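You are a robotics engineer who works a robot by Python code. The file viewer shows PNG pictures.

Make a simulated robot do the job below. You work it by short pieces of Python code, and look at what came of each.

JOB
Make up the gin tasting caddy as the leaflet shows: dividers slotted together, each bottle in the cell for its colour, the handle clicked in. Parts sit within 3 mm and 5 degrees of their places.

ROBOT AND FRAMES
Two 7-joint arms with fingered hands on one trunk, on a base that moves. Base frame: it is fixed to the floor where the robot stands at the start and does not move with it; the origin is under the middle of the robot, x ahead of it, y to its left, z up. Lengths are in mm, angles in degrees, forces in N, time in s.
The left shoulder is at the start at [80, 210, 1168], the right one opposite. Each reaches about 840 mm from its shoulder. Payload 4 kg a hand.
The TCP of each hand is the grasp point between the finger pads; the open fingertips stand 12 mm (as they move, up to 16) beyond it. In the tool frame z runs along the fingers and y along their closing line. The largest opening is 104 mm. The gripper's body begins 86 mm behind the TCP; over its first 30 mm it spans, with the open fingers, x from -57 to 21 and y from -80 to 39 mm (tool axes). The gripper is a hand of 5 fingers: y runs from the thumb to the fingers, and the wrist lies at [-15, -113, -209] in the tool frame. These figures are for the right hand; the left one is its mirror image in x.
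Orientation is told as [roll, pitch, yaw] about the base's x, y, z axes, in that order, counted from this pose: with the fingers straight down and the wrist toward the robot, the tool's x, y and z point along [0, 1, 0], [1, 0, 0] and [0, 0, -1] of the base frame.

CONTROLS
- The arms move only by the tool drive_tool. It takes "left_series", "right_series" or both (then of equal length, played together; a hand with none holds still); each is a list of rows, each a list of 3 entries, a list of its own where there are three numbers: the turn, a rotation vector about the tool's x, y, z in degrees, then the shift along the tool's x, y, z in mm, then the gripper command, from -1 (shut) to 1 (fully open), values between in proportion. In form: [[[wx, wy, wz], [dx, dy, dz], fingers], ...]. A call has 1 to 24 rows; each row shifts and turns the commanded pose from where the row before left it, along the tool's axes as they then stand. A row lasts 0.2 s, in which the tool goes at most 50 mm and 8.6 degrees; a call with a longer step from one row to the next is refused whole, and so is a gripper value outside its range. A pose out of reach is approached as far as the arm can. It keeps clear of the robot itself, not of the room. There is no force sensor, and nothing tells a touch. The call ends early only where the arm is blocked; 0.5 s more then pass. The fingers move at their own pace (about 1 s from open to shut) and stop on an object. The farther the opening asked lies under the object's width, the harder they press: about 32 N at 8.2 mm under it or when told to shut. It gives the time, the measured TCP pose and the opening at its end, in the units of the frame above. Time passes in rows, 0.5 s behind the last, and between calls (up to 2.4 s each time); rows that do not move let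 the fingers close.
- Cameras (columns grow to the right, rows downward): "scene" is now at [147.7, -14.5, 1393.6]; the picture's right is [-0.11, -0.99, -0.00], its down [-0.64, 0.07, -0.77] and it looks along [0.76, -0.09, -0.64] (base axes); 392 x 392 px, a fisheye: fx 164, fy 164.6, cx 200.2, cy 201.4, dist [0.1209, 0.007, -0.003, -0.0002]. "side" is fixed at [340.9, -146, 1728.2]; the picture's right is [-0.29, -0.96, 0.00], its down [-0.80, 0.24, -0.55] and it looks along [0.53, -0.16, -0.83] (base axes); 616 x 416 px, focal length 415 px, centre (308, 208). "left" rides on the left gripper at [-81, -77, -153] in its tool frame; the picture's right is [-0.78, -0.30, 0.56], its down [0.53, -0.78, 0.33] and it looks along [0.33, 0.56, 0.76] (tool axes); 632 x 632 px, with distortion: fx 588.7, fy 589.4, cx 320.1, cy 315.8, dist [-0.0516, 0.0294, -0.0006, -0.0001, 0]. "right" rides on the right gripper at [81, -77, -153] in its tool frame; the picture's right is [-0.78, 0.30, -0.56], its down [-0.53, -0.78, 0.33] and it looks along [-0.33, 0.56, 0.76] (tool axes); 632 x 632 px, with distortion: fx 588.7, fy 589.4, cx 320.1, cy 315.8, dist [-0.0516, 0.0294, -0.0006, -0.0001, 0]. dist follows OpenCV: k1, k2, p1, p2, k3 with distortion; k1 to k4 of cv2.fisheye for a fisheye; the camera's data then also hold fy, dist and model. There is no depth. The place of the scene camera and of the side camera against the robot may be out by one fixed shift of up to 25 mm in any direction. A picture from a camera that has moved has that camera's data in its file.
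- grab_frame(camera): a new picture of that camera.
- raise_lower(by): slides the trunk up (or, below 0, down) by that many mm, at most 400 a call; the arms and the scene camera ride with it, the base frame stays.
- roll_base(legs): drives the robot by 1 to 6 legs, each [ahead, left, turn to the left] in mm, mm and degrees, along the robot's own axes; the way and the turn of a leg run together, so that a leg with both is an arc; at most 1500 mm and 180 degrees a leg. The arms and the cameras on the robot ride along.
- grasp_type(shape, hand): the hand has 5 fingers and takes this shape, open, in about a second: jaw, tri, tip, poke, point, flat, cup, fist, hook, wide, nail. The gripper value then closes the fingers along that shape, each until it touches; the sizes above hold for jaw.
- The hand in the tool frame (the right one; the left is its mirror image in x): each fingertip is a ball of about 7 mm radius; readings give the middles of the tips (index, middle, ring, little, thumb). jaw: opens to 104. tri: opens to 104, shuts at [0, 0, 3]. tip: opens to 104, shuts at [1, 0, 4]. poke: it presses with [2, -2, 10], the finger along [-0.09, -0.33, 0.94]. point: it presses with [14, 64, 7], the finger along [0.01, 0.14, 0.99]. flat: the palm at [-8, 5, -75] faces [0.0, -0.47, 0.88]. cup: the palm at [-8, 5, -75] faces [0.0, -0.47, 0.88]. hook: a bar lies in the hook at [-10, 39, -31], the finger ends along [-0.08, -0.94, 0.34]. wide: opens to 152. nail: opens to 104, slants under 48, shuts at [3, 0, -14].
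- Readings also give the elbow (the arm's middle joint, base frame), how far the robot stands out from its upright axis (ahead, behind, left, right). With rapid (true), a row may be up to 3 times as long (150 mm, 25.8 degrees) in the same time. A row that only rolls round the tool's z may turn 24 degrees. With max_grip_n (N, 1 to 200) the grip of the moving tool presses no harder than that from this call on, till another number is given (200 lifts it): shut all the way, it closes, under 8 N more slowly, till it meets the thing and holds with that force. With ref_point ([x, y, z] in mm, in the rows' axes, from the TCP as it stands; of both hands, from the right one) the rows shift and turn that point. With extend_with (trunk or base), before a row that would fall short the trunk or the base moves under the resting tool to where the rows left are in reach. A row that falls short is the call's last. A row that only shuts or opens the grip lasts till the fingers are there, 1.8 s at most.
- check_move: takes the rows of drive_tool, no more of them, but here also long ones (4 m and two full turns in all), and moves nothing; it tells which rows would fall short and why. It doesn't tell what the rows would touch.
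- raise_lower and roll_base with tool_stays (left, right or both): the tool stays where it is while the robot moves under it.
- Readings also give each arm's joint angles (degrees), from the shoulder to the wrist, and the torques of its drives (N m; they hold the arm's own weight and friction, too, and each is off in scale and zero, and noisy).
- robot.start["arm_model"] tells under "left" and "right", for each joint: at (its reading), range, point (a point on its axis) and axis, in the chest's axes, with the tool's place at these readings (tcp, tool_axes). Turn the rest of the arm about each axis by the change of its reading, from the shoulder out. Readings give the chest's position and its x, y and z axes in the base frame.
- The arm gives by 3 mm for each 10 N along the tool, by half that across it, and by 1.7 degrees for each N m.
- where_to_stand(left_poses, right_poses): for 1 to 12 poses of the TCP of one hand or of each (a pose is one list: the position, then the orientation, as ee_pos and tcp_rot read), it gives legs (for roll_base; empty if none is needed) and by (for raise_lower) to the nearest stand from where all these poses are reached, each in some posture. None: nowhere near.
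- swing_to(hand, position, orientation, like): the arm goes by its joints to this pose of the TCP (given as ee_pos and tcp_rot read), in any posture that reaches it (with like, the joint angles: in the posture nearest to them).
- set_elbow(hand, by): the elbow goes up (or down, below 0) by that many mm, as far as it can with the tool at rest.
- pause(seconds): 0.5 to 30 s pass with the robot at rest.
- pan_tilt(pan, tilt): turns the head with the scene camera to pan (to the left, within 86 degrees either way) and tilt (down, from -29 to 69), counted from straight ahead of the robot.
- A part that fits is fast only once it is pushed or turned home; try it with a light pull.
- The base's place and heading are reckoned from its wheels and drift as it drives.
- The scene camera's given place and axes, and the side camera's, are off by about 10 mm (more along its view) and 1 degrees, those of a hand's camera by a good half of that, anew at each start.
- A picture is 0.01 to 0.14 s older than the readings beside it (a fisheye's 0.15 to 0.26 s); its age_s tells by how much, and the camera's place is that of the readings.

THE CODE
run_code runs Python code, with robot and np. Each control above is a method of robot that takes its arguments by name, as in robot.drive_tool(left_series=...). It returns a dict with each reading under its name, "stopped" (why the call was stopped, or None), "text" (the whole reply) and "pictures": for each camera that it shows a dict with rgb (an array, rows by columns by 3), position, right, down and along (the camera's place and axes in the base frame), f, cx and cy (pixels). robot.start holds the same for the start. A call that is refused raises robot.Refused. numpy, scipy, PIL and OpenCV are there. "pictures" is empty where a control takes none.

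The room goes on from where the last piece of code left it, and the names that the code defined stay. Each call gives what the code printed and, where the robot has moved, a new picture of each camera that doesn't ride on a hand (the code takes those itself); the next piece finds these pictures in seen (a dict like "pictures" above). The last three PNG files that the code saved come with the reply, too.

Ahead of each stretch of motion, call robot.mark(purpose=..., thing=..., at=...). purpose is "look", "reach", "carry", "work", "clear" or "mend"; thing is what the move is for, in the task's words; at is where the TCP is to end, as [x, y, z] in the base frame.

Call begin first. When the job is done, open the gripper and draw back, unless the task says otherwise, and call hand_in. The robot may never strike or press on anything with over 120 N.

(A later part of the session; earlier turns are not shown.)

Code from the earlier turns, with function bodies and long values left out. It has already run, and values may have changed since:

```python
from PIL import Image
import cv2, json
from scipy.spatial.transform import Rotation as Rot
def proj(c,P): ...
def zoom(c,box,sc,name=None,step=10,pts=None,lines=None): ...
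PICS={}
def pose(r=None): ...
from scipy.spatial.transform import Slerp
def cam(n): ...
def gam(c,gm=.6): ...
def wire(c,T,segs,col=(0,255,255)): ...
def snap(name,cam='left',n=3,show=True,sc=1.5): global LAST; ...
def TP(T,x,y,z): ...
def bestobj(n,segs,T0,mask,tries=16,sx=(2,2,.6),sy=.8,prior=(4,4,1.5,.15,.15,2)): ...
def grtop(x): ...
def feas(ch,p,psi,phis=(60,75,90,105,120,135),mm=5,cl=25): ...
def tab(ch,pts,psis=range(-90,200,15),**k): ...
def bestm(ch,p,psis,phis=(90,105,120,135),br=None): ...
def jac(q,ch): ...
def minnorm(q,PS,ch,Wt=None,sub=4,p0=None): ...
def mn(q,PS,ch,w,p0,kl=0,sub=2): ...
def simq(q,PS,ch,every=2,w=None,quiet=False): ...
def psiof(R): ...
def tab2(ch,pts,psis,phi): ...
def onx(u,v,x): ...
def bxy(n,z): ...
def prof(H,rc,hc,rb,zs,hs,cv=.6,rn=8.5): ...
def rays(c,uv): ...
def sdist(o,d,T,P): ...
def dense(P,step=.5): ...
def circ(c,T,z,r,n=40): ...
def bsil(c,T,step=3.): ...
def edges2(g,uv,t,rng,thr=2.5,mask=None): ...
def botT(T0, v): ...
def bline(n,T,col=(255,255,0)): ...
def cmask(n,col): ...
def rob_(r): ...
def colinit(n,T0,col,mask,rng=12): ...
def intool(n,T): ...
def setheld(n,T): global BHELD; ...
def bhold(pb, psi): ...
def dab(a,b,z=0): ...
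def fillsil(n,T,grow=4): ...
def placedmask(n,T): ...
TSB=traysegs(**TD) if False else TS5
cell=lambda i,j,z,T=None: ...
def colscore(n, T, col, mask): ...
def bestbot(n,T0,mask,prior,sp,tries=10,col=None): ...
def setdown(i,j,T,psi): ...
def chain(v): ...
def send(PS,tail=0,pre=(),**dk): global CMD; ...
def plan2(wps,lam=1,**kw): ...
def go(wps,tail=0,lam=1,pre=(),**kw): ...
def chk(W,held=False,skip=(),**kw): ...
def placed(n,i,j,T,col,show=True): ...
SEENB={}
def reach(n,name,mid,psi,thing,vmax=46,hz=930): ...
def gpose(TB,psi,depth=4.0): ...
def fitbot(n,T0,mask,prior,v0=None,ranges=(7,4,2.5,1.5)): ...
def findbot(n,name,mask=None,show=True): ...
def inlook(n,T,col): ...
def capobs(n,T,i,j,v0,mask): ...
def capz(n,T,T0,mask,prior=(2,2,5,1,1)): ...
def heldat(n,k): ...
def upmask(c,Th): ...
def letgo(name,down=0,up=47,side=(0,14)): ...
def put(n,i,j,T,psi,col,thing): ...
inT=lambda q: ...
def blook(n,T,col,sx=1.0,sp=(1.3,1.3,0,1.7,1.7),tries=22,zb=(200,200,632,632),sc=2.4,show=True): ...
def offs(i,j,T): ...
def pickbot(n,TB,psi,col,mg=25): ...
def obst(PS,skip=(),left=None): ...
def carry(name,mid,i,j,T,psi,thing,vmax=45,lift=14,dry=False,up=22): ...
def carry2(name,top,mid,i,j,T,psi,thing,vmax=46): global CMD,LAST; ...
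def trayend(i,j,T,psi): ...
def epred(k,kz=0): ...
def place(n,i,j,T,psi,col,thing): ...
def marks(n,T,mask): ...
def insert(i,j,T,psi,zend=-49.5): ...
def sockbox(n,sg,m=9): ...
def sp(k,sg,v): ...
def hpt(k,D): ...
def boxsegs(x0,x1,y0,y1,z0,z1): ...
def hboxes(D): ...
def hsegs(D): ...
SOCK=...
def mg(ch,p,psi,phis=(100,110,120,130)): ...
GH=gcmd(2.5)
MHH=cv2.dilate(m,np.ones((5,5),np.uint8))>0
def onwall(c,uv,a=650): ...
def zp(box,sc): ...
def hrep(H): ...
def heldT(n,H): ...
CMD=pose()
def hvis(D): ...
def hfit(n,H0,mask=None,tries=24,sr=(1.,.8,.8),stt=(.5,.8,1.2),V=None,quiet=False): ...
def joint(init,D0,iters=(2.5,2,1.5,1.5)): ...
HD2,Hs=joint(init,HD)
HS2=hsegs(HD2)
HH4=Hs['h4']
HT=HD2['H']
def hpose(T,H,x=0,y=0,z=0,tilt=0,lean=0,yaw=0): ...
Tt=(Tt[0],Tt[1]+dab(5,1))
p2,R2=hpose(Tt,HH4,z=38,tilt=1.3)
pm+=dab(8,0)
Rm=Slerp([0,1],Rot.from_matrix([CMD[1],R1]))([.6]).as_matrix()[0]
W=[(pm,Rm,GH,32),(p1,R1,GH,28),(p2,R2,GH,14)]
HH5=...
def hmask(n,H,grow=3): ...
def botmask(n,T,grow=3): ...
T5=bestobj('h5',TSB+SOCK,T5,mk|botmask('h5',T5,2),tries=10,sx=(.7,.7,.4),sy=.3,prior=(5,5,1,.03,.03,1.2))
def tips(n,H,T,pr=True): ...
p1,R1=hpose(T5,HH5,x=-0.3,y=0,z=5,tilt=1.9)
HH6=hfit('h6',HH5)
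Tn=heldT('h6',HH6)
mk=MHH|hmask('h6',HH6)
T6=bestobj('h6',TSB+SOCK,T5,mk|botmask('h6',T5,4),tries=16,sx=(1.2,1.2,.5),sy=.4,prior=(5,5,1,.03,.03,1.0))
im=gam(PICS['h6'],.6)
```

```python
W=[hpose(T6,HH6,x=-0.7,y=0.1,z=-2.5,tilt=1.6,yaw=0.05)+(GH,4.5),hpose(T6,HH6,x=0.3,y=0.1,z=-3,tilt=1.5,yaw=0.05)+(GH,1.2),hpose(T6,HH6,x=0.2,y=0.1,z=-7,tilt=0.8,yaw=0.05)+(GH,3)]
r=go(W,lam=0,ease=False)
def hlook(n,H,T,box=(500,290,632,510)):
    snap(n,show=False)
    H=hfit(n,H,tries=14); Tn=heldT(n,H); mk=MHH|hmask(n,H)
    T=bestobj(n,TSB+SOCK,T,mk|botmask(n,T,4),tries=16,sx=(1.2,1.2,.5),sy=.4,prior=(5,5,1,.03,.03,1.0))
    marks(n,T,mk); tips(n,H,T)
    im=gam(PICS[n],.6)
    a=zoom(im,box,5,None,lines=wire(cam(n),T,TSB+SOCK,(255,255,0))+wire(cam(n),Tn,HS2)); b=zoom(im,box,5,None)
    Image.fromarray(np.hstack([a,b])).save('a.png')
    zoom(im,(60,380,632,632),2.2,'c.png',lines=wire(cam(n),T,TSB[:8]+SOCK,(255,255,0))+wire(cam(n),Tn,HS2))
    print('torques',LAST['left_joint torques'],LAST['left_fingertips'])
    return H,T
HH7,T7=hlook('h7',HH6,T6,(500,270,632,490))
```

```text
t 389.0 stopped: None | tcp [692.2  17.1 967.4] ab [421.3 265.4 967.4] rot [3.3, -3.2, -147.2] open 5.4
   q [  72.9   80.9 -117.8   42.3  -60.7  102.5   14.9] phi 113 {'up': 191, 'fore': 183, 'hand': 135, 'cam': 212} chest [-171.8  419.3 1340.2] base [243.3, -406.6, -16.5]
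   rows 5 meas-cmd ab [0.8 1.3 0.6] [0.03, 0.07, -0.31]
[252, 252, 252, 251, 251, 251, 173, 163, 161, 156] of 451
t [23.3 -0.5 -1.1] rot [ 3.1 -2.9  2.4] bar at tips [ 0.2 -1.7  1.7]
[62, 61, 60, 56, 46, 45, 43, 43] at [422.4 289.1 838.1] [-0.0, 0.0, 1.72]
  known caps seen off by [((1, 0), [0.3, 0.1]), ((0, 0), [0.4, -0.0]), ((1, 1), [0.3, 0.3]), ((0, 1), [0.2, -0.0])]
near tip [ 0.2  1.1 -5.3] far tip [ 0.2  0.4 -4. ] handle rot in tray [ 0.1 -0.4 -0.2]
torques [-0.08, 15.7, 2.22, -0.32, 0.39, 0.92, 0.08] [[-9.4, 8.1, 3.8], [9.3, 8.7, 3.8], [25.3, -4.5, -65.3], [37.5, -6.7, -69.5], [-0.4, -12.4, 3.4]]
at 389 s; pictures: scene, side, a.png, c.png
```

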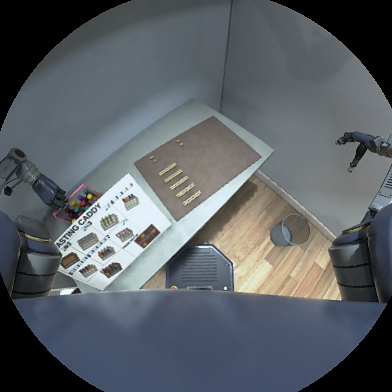

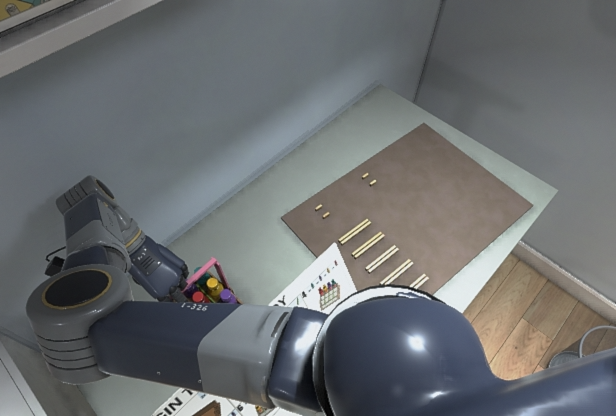

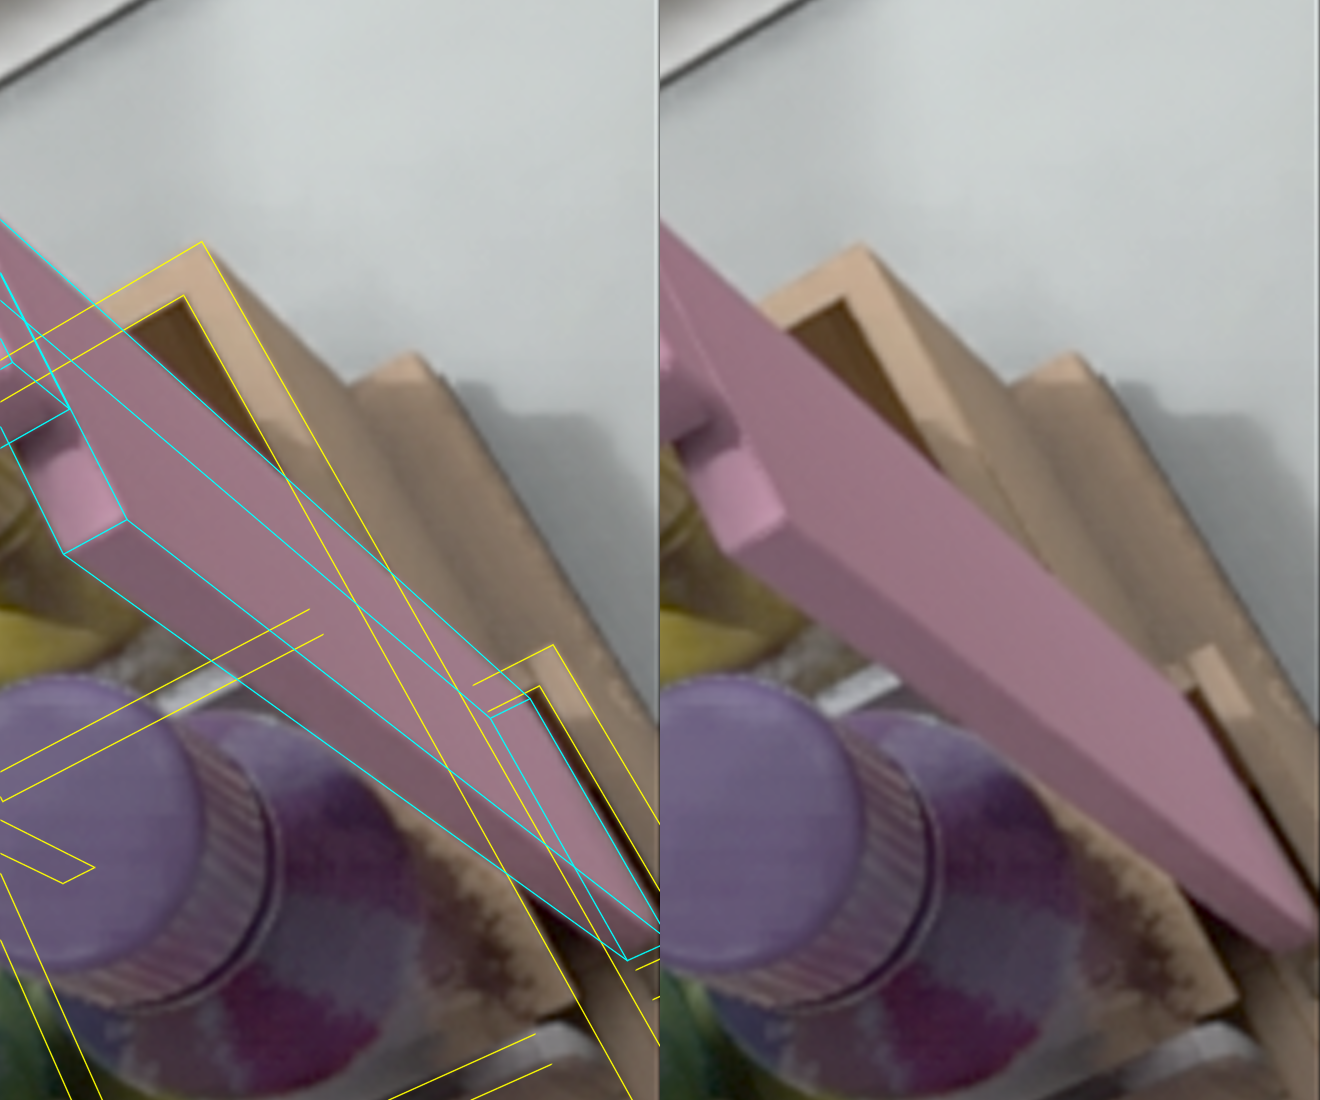

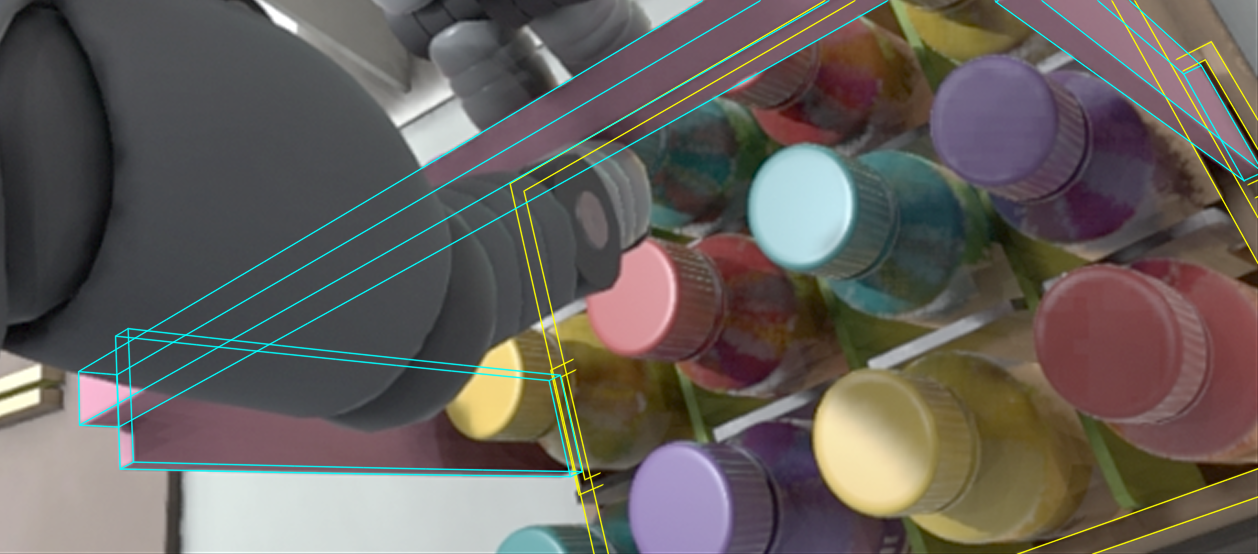

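```python
W=[hpose(T7,HH7,x=0.0,y=0,z=-8,tilt=0.2)+(GH,2.5),hpose(T7,HH7,x=0,y=0,z=-14,tilt=0.1)+(GH,3),hpose(T7,HH7,x=0,y=0,z=-22,tilt=0.1)+(GH,4.5)]
r=go(W,lam=0,ease=False)
HH8,T8=hlook('h8',HH7,T7,(500,260,632,480))
```

```text
t 390.8 stopped: None | tcp [692.5  16.4 950.3] ab [421.3 266.2 950.3] rot [2.8, -3.3, -147.2] open 5.7
   q [  71.7   79.  -118.4   40.3  -61.5  101.5   14.3] phi 113 {'up': 182, 'fore': 173, 'hand': 135, 'cam': 208} chest [-171.9  419.4 1340.2] base [243.3, -406.6, -16.5]
   rows 6 meas-cmd ab [1.4 1.5 0.6] [0.07, 0.19, -0.29]
[243, 243, 242, 242, 242, 242, 242, 242, 242, 242] of 451
t [23.1 -0.7 -0.8] rot [ 2.7 -2.7  1.4] bar at tips [-0.1 -1.4  2.1]
[65, 65, 65, 65, 65, 65, 65, 64] at [423.  289.2 837.6] [-0.0, 0.0, 1.88]
  known caps seen off by [((1, 0), [0.3, 0.2]), ((0, 0), [0.5, -0.2]), ((1, 1), [0.5, 0.1]), ((0, 1), [0.3, 0.3])]
near tip [  0.5  -1.9 -21.2] far tip [  0.5  -0.2 -20.8] handle rot in tray [-0.5 -0.2  0.6]
torques [-0.28, 14.53, 2.56, -0.75, 0.53, 1.12, 0.05] [[-9.9, 8.5, 4.0], [9.3, 9.5, 3.8], [25.3, -4.5, -65.3], [37.5, -6.7, -69.5], [-0.4, -12.4, 3.4]]
at 391 s; pictures: scene, side, a.png, c.png
```

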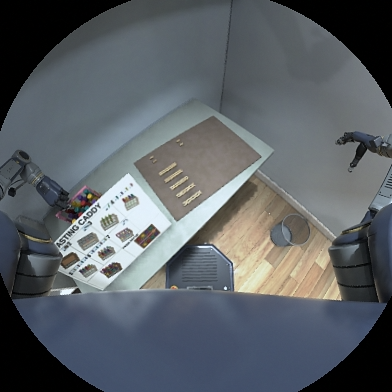

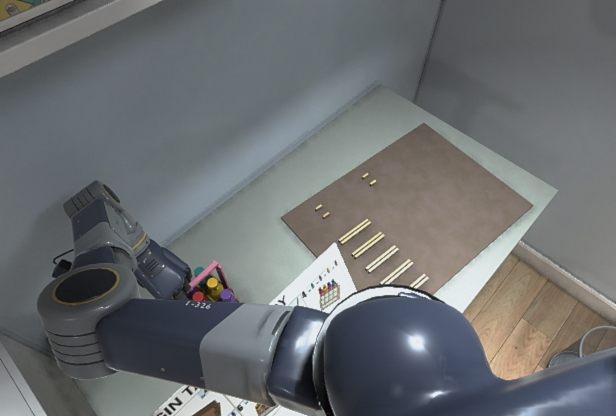

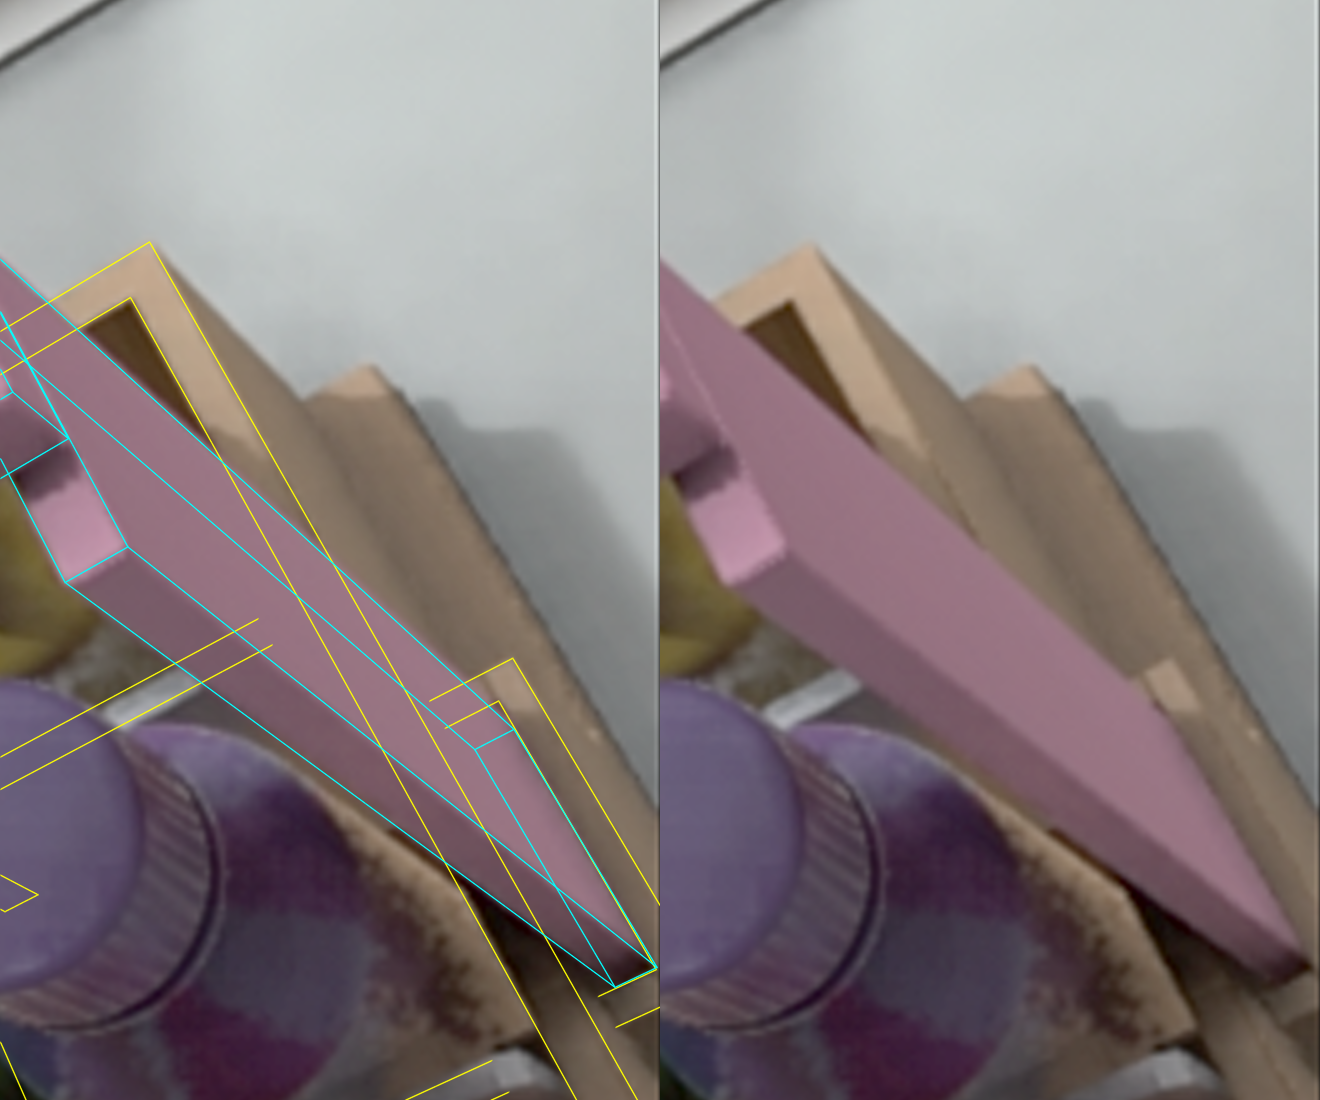

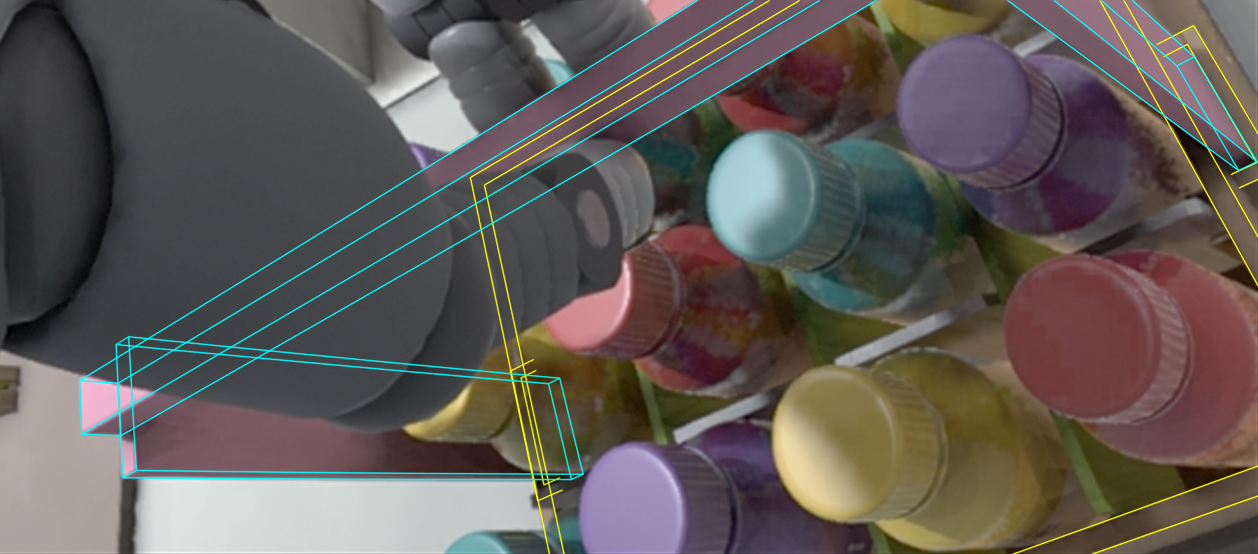

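```python
robot.mark(purpose='work',thing='handle',at=[float(x) for x in pose()[0]+[0,0,-26]])
p,R=CMD
W=[(p+[0,0,-17],R,GH,6),(p+[0,0,-25],R,GH,3)]
r=go(W,lam=1,ease=False)
HH9,T9=hlook('h9',HH8,T8,(490,250,622,470))
```

```text
t 392.1 stopped: None | tcp [691.3  16.4 927.5] ab [420.2 265.6 927.5] rot [3.0, -3.3, -147.2] open 5.8
   q [  70.1   75.9 -119.    36.3  -62.3  100.2   12.2] phi 114 {'up': 166, 'fore': 158, 'hand': 137, 'cam': 205} chest [-172.   419.4 1340.3] base [243.3, -406.6, -16.5]
   rows 6 meas-cmd ab [0.4 0.9 2.8] [-0.09, 0.08, -0.28]
[232, 232, 232, 232, 232, 232, 232, 232, 231, 211] of 451
t [23.  -0.7 -1.4] rot [ 3.  -2.6  1.5] bar at tips [-0.1 -1.5  1.6]
[60, 59, 59, 59, 58, 58, 58, 58] at [422.8 289.2 837.8] [-0.0, 0.0, 1.97]
  known caps seen off by [((1, 0), [0.4, 0.2]), ((0, 0), [0.6, -0.1]), ((0, 1), [0.6, 0.0]), ((0, 2), [0.2, -0.1])]
near tip [  0.1  -1.2 -44.5] far tip [  0.1   0.  -43.5] handle rot in tray [-0.2 -0.3  0.4]
torques [0.29, 13.72, 1.48, -0.39, 0.11, 0.58, 0.08] [[-9.9, 8.5, 4.0], [9.3, 9.5, 3.8], [25.3, -4.5, -65.3], [37.5, -6.7, -69.5], [-0.5, -10.9, 2.7]]
at 392 s; pictures: scene, side, a.png, c.png
```

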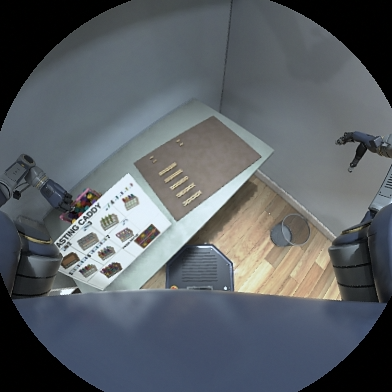

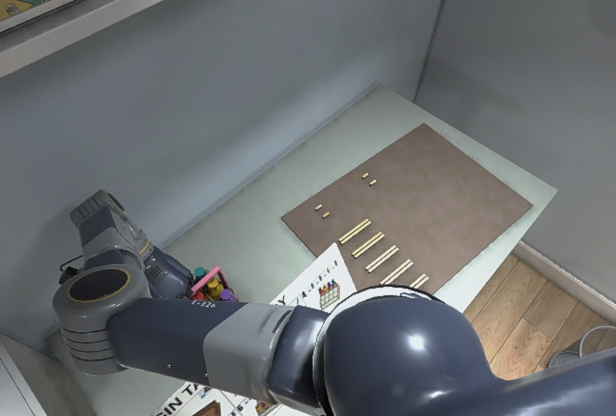

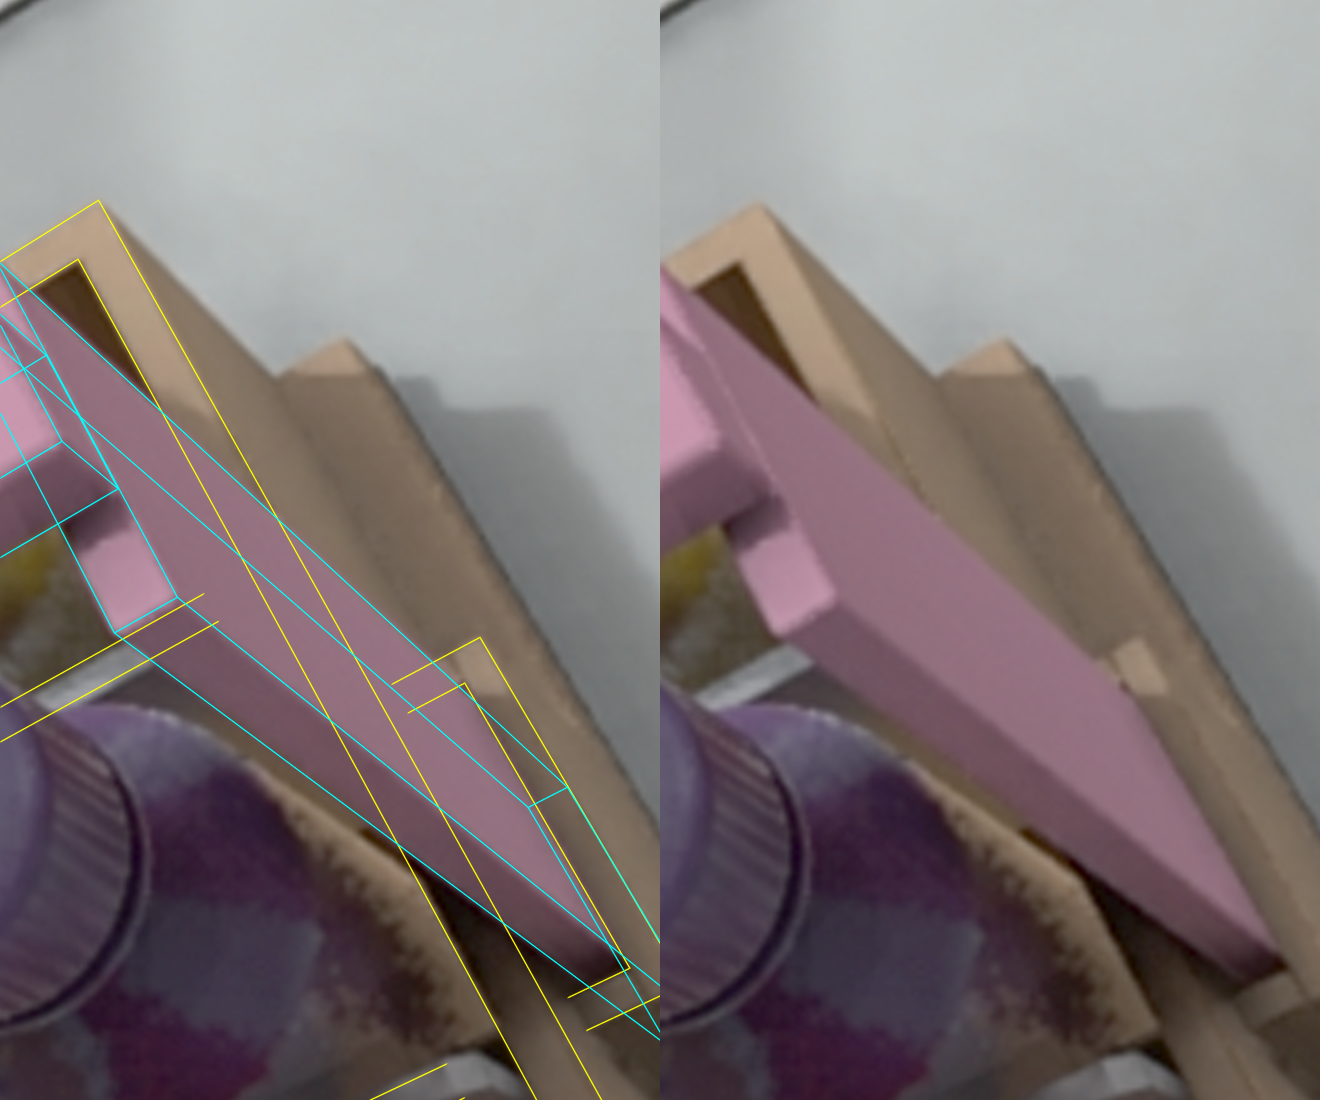

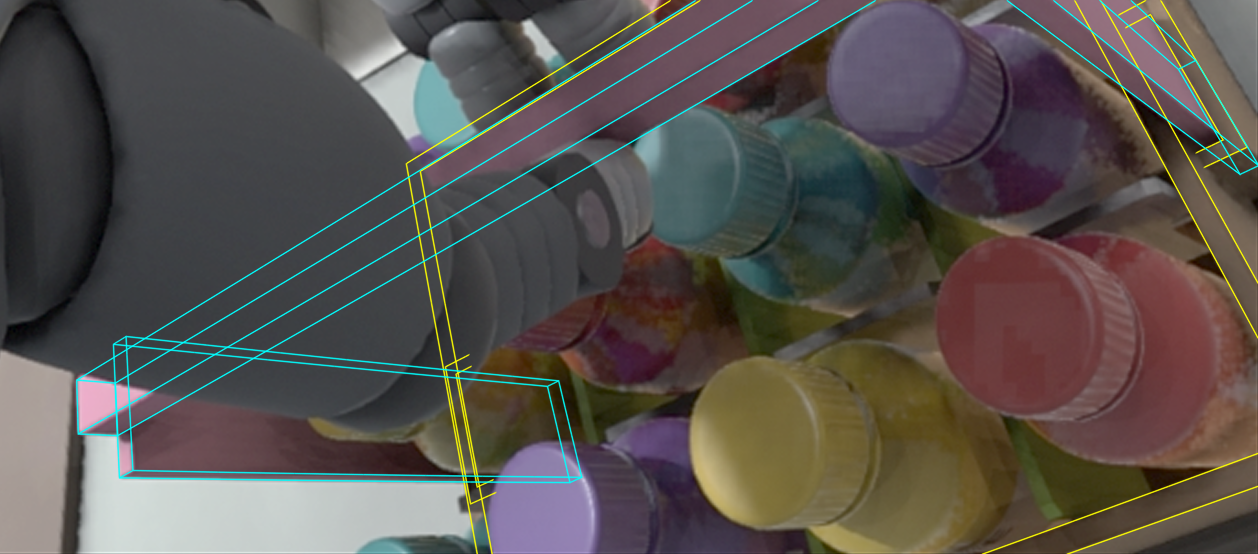

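```python
p,R=CMD; PZ9=p.copy()
r=go([(p+[0,0,-6],R,GH,2)],lam=1,ease=False,tail=1)
HH10,T10=hlook('h10',HH9,T9,(490,250,622,470))
```

```text
t 393.4 stopped: None | tcp [691.6  15.2 924. ] ab [419.9 266.8 924. ] rot [2.8, -3.2, -147.1] open 6.7
   q [  70.    75.6 -119.    35.9  -62.5   99.9   12.1] phi 114 {'up': 166, 'fore': 158, 'hand': 137, 'cam': 204} chest [-172.5  420.6 1341.5] base [243.4, -406.6, -16.5]
   rows 4 meas-cmd ab [0.1 2.1 5.3] [0.13, 0.11, -0.19]
   camera reading differs by [-1.6  0.1 -0.2]
[240, 240, 239, 239, 238, 238, 238, 177, 173, 160] of 451
t [23.8 -1.1 -3. ] rot [ 3.1 -2.8  1.6] bar at tips [ 0.7 -1.9 -0.1]
[64, 64, 64, 64, 64, 63, 63, 63] at [422.5 289.7 837.6] [-0.0, 0.0, 1.99]
  known caps seen off by [((1, 0), [0.4, 0.3]), ((0, 0), [0.6, -0.1]), ((0, 1), [0.5, 0.1]), ((0, 2), [0.3, 0.1])]
near tip [  0.2  -0.9 -45.5] far tip [  0.2   0.1 -45.5] handle rot in tray [-0.  -0.   0.3]
torques [0.24, 9.44, 0.45, 0.17, 0.09, 0.0, 0.04] [[-8.8, 7.0, 4.7], [8.6, 7.8, 3.1], [25.3, -4.5, -65.3], [37.5, -6.7, -69.5], [0.5, -12.6, 2.6]]
at 393 s; pictures: scene, side, a.png, c.png
```

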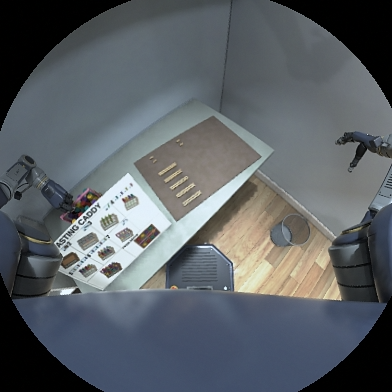

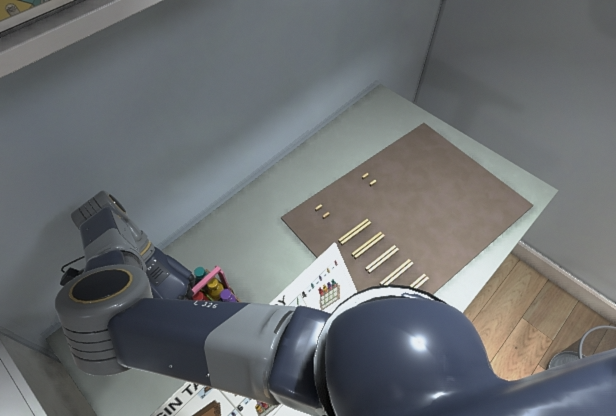

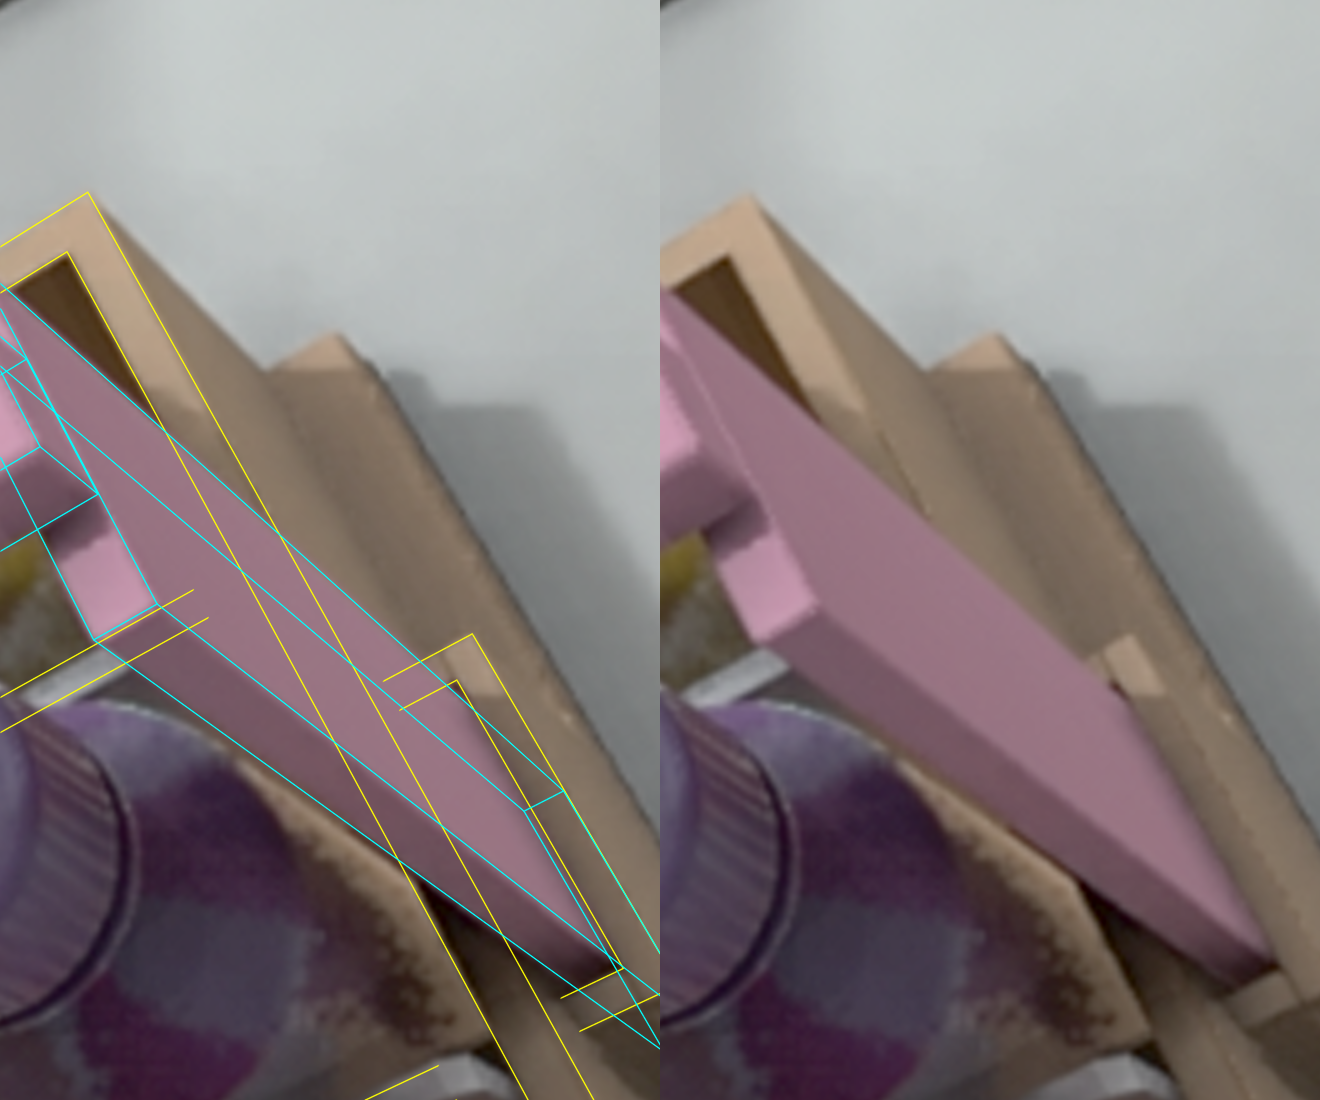

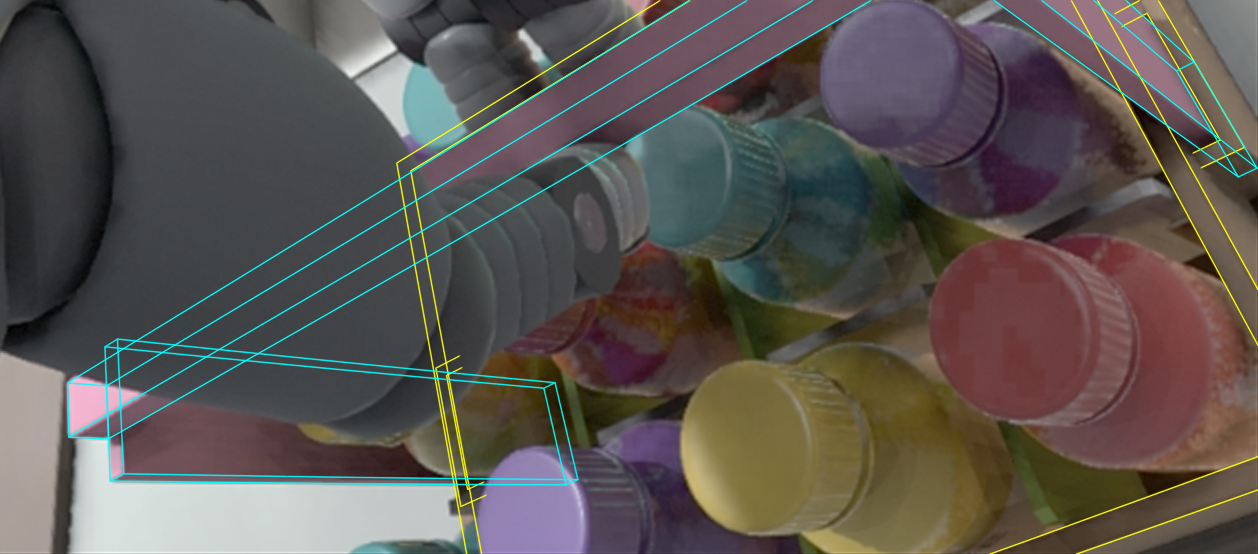

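```python
p,R=CMD
r=go([(p+[0,0,10],R,GH,3.4)],lam=1,ease=False,tail=1)
HH11,T11=hlook('h11',HH10,T10,(490,250,622,470))
```

```text
t 394.7 stopped: None | tcp [691.8  16.4 927.9] ab [420.6 265.9 927.9] rot [2.9, -3.3, -147.3] open 4.9
   q [  70.6   76.1 -118.9   37.3  -62.3  100.    12.7] phi 113 {'up': 166, 'fore': 157, 'hand': 136, 'cam': 203} chest [-171.1  419.6 1339.1] base [243.3, -406.6, -16.5]
   rows 4 meas-cmd ab [ 0.8  1.2 -0.8] [-0.01, 0.14, -0.38]
   camera reading differs by [-1.1 -0.5 -1.8]
[245, 245, 244, 244, 192, 191, 190, 188, 162, 140] of 451
t [23.5 -1.4 -0.6] rot [ 3.2 -3.   1.7] bar at tips [ 0.4 -2.2  2.2]
[64, 63, 63, 62, 62, 62, 61, 61] at [423.4 289.  837.9] [-0.0, 0.0, 1.93]
  known caps seen off by [((1, 0), [0.6, 0.3]), ((0, 0), [0.6, -0.1]), ((0, 1), [0.5, -0.0]), ((0, 2), [0.3, -0.0])]
near tip [  0.1  -0.8 -45.1] far tip [  0.1   0.  -45.2] handle rot in tray [-0.   0.1  0.3]
torques [-0.02, 16.17, 2.14, -0.71, 0.4, 2.39, 0.16] [[-8.7, 7.8, 4.1], [8.5, 8.4, 3.9], [25.3, -4.5, -65.3], [37.5, -6.7, -69.5], [0.1, -11.6, 2.2]]
at 395 s; pictures: scene, side, a.png, c.png
```

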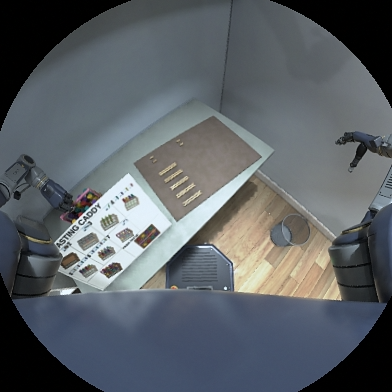

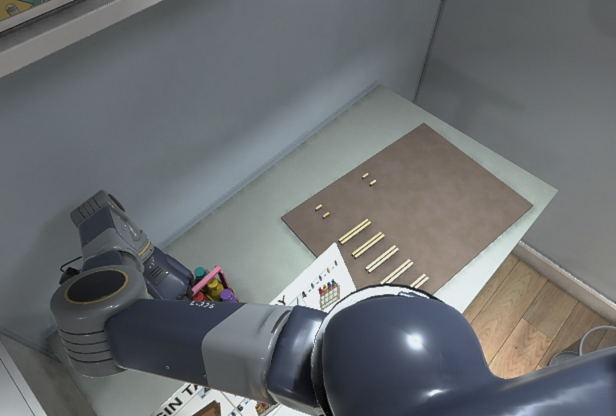

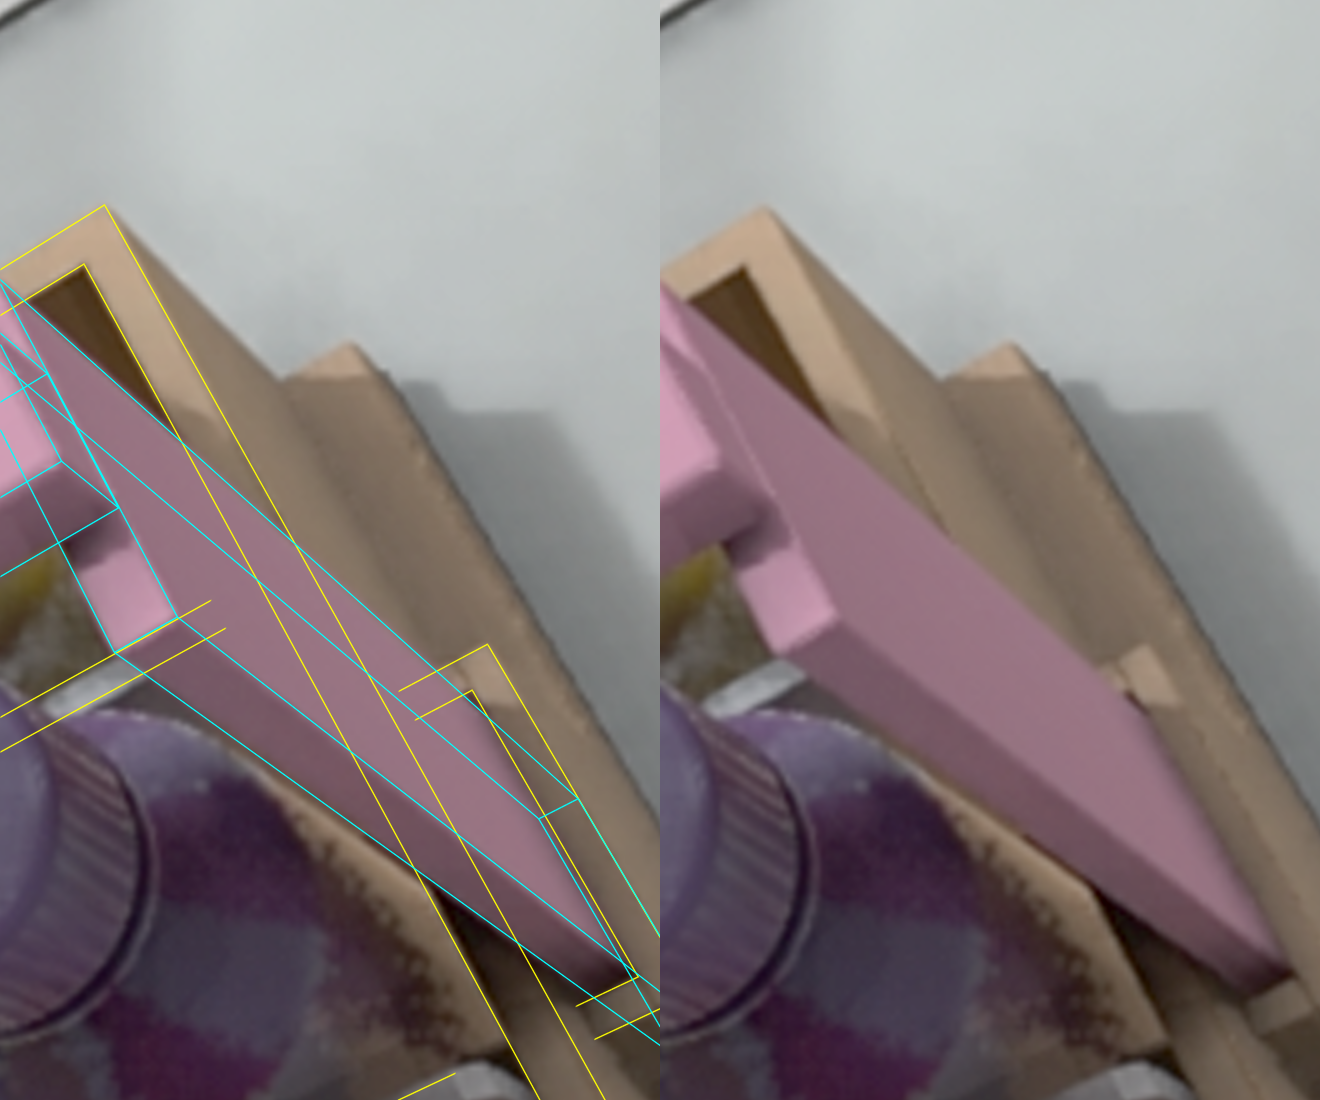

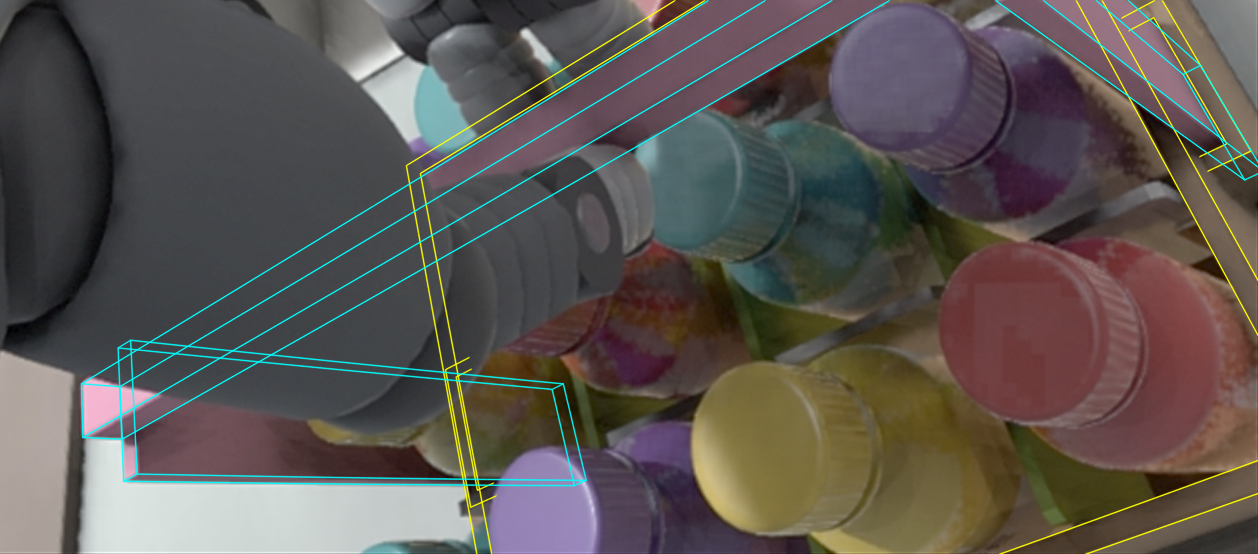

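```python
p,R=CMD
r=go([(p+[0,0,3],R,GH,1.6)],lam=1,ease=False)
HH12,T12=hlook('h12',HH11,T11,(490,250,622,470))
```

```text
t 395.4 stopped: None | tcp [691.9  15.4 927.9] ab [420.2 266.8 927.9] rot [2.9, -3.4, -147.2] open 5.0
   q [  70.5   76.3 -118.8   37.2  -62.2  100.3   12.7] phi 113 {'up': 167, 'fore': 158, 'hand': 137, 'cam': 204} chest [-171.1  419.5 1339.1] base [243.3, -406.7, -16.5]
   rows 2 meas-cmd ab [ 0.4  2.1 -3.8] [-0.07, 0.22, -0.28]
   camera reading differs by [-1.5 -0.1  1.2]
[244, 244, 244, 243, 210, 190, 190, 172, 172, 166] of 451
t [23.2 -0.9  1.2] rot [ 3.3 -3.   1.6] bar at tips [ 0.  -1.8  4. ]
[64, 64, 64, 63, 63, 62, 61, 47] at [422.3 289.4 837.7] [-0.0, 0.0, 1.9]
  known caps seen off by [((1, 0), [0.5, 0.2]), ((0, 0), [0.6, -0.1]), ((0, 1), [0.7, -0.0]), ((0, 2), [0.3, -0.2])]
near tip [  0.   -0.8 -45.1] far tip [  0.    0.1 -45.2] handle rot in tray [-0.   0.1  0.3]
torques [0.11, 18.68, 2.45, -0.64, 0.44, 2.25, 0.14] [[-9.1, 8.0, 4.9], [9.2, 9.3, 3.7], [25.3, -4.5, -65.3], [37.5, -6.7, -69.5], [0.1, -11.6, 2.2]]
at 395 s; pictures: scene, side, a.png, c.png
```

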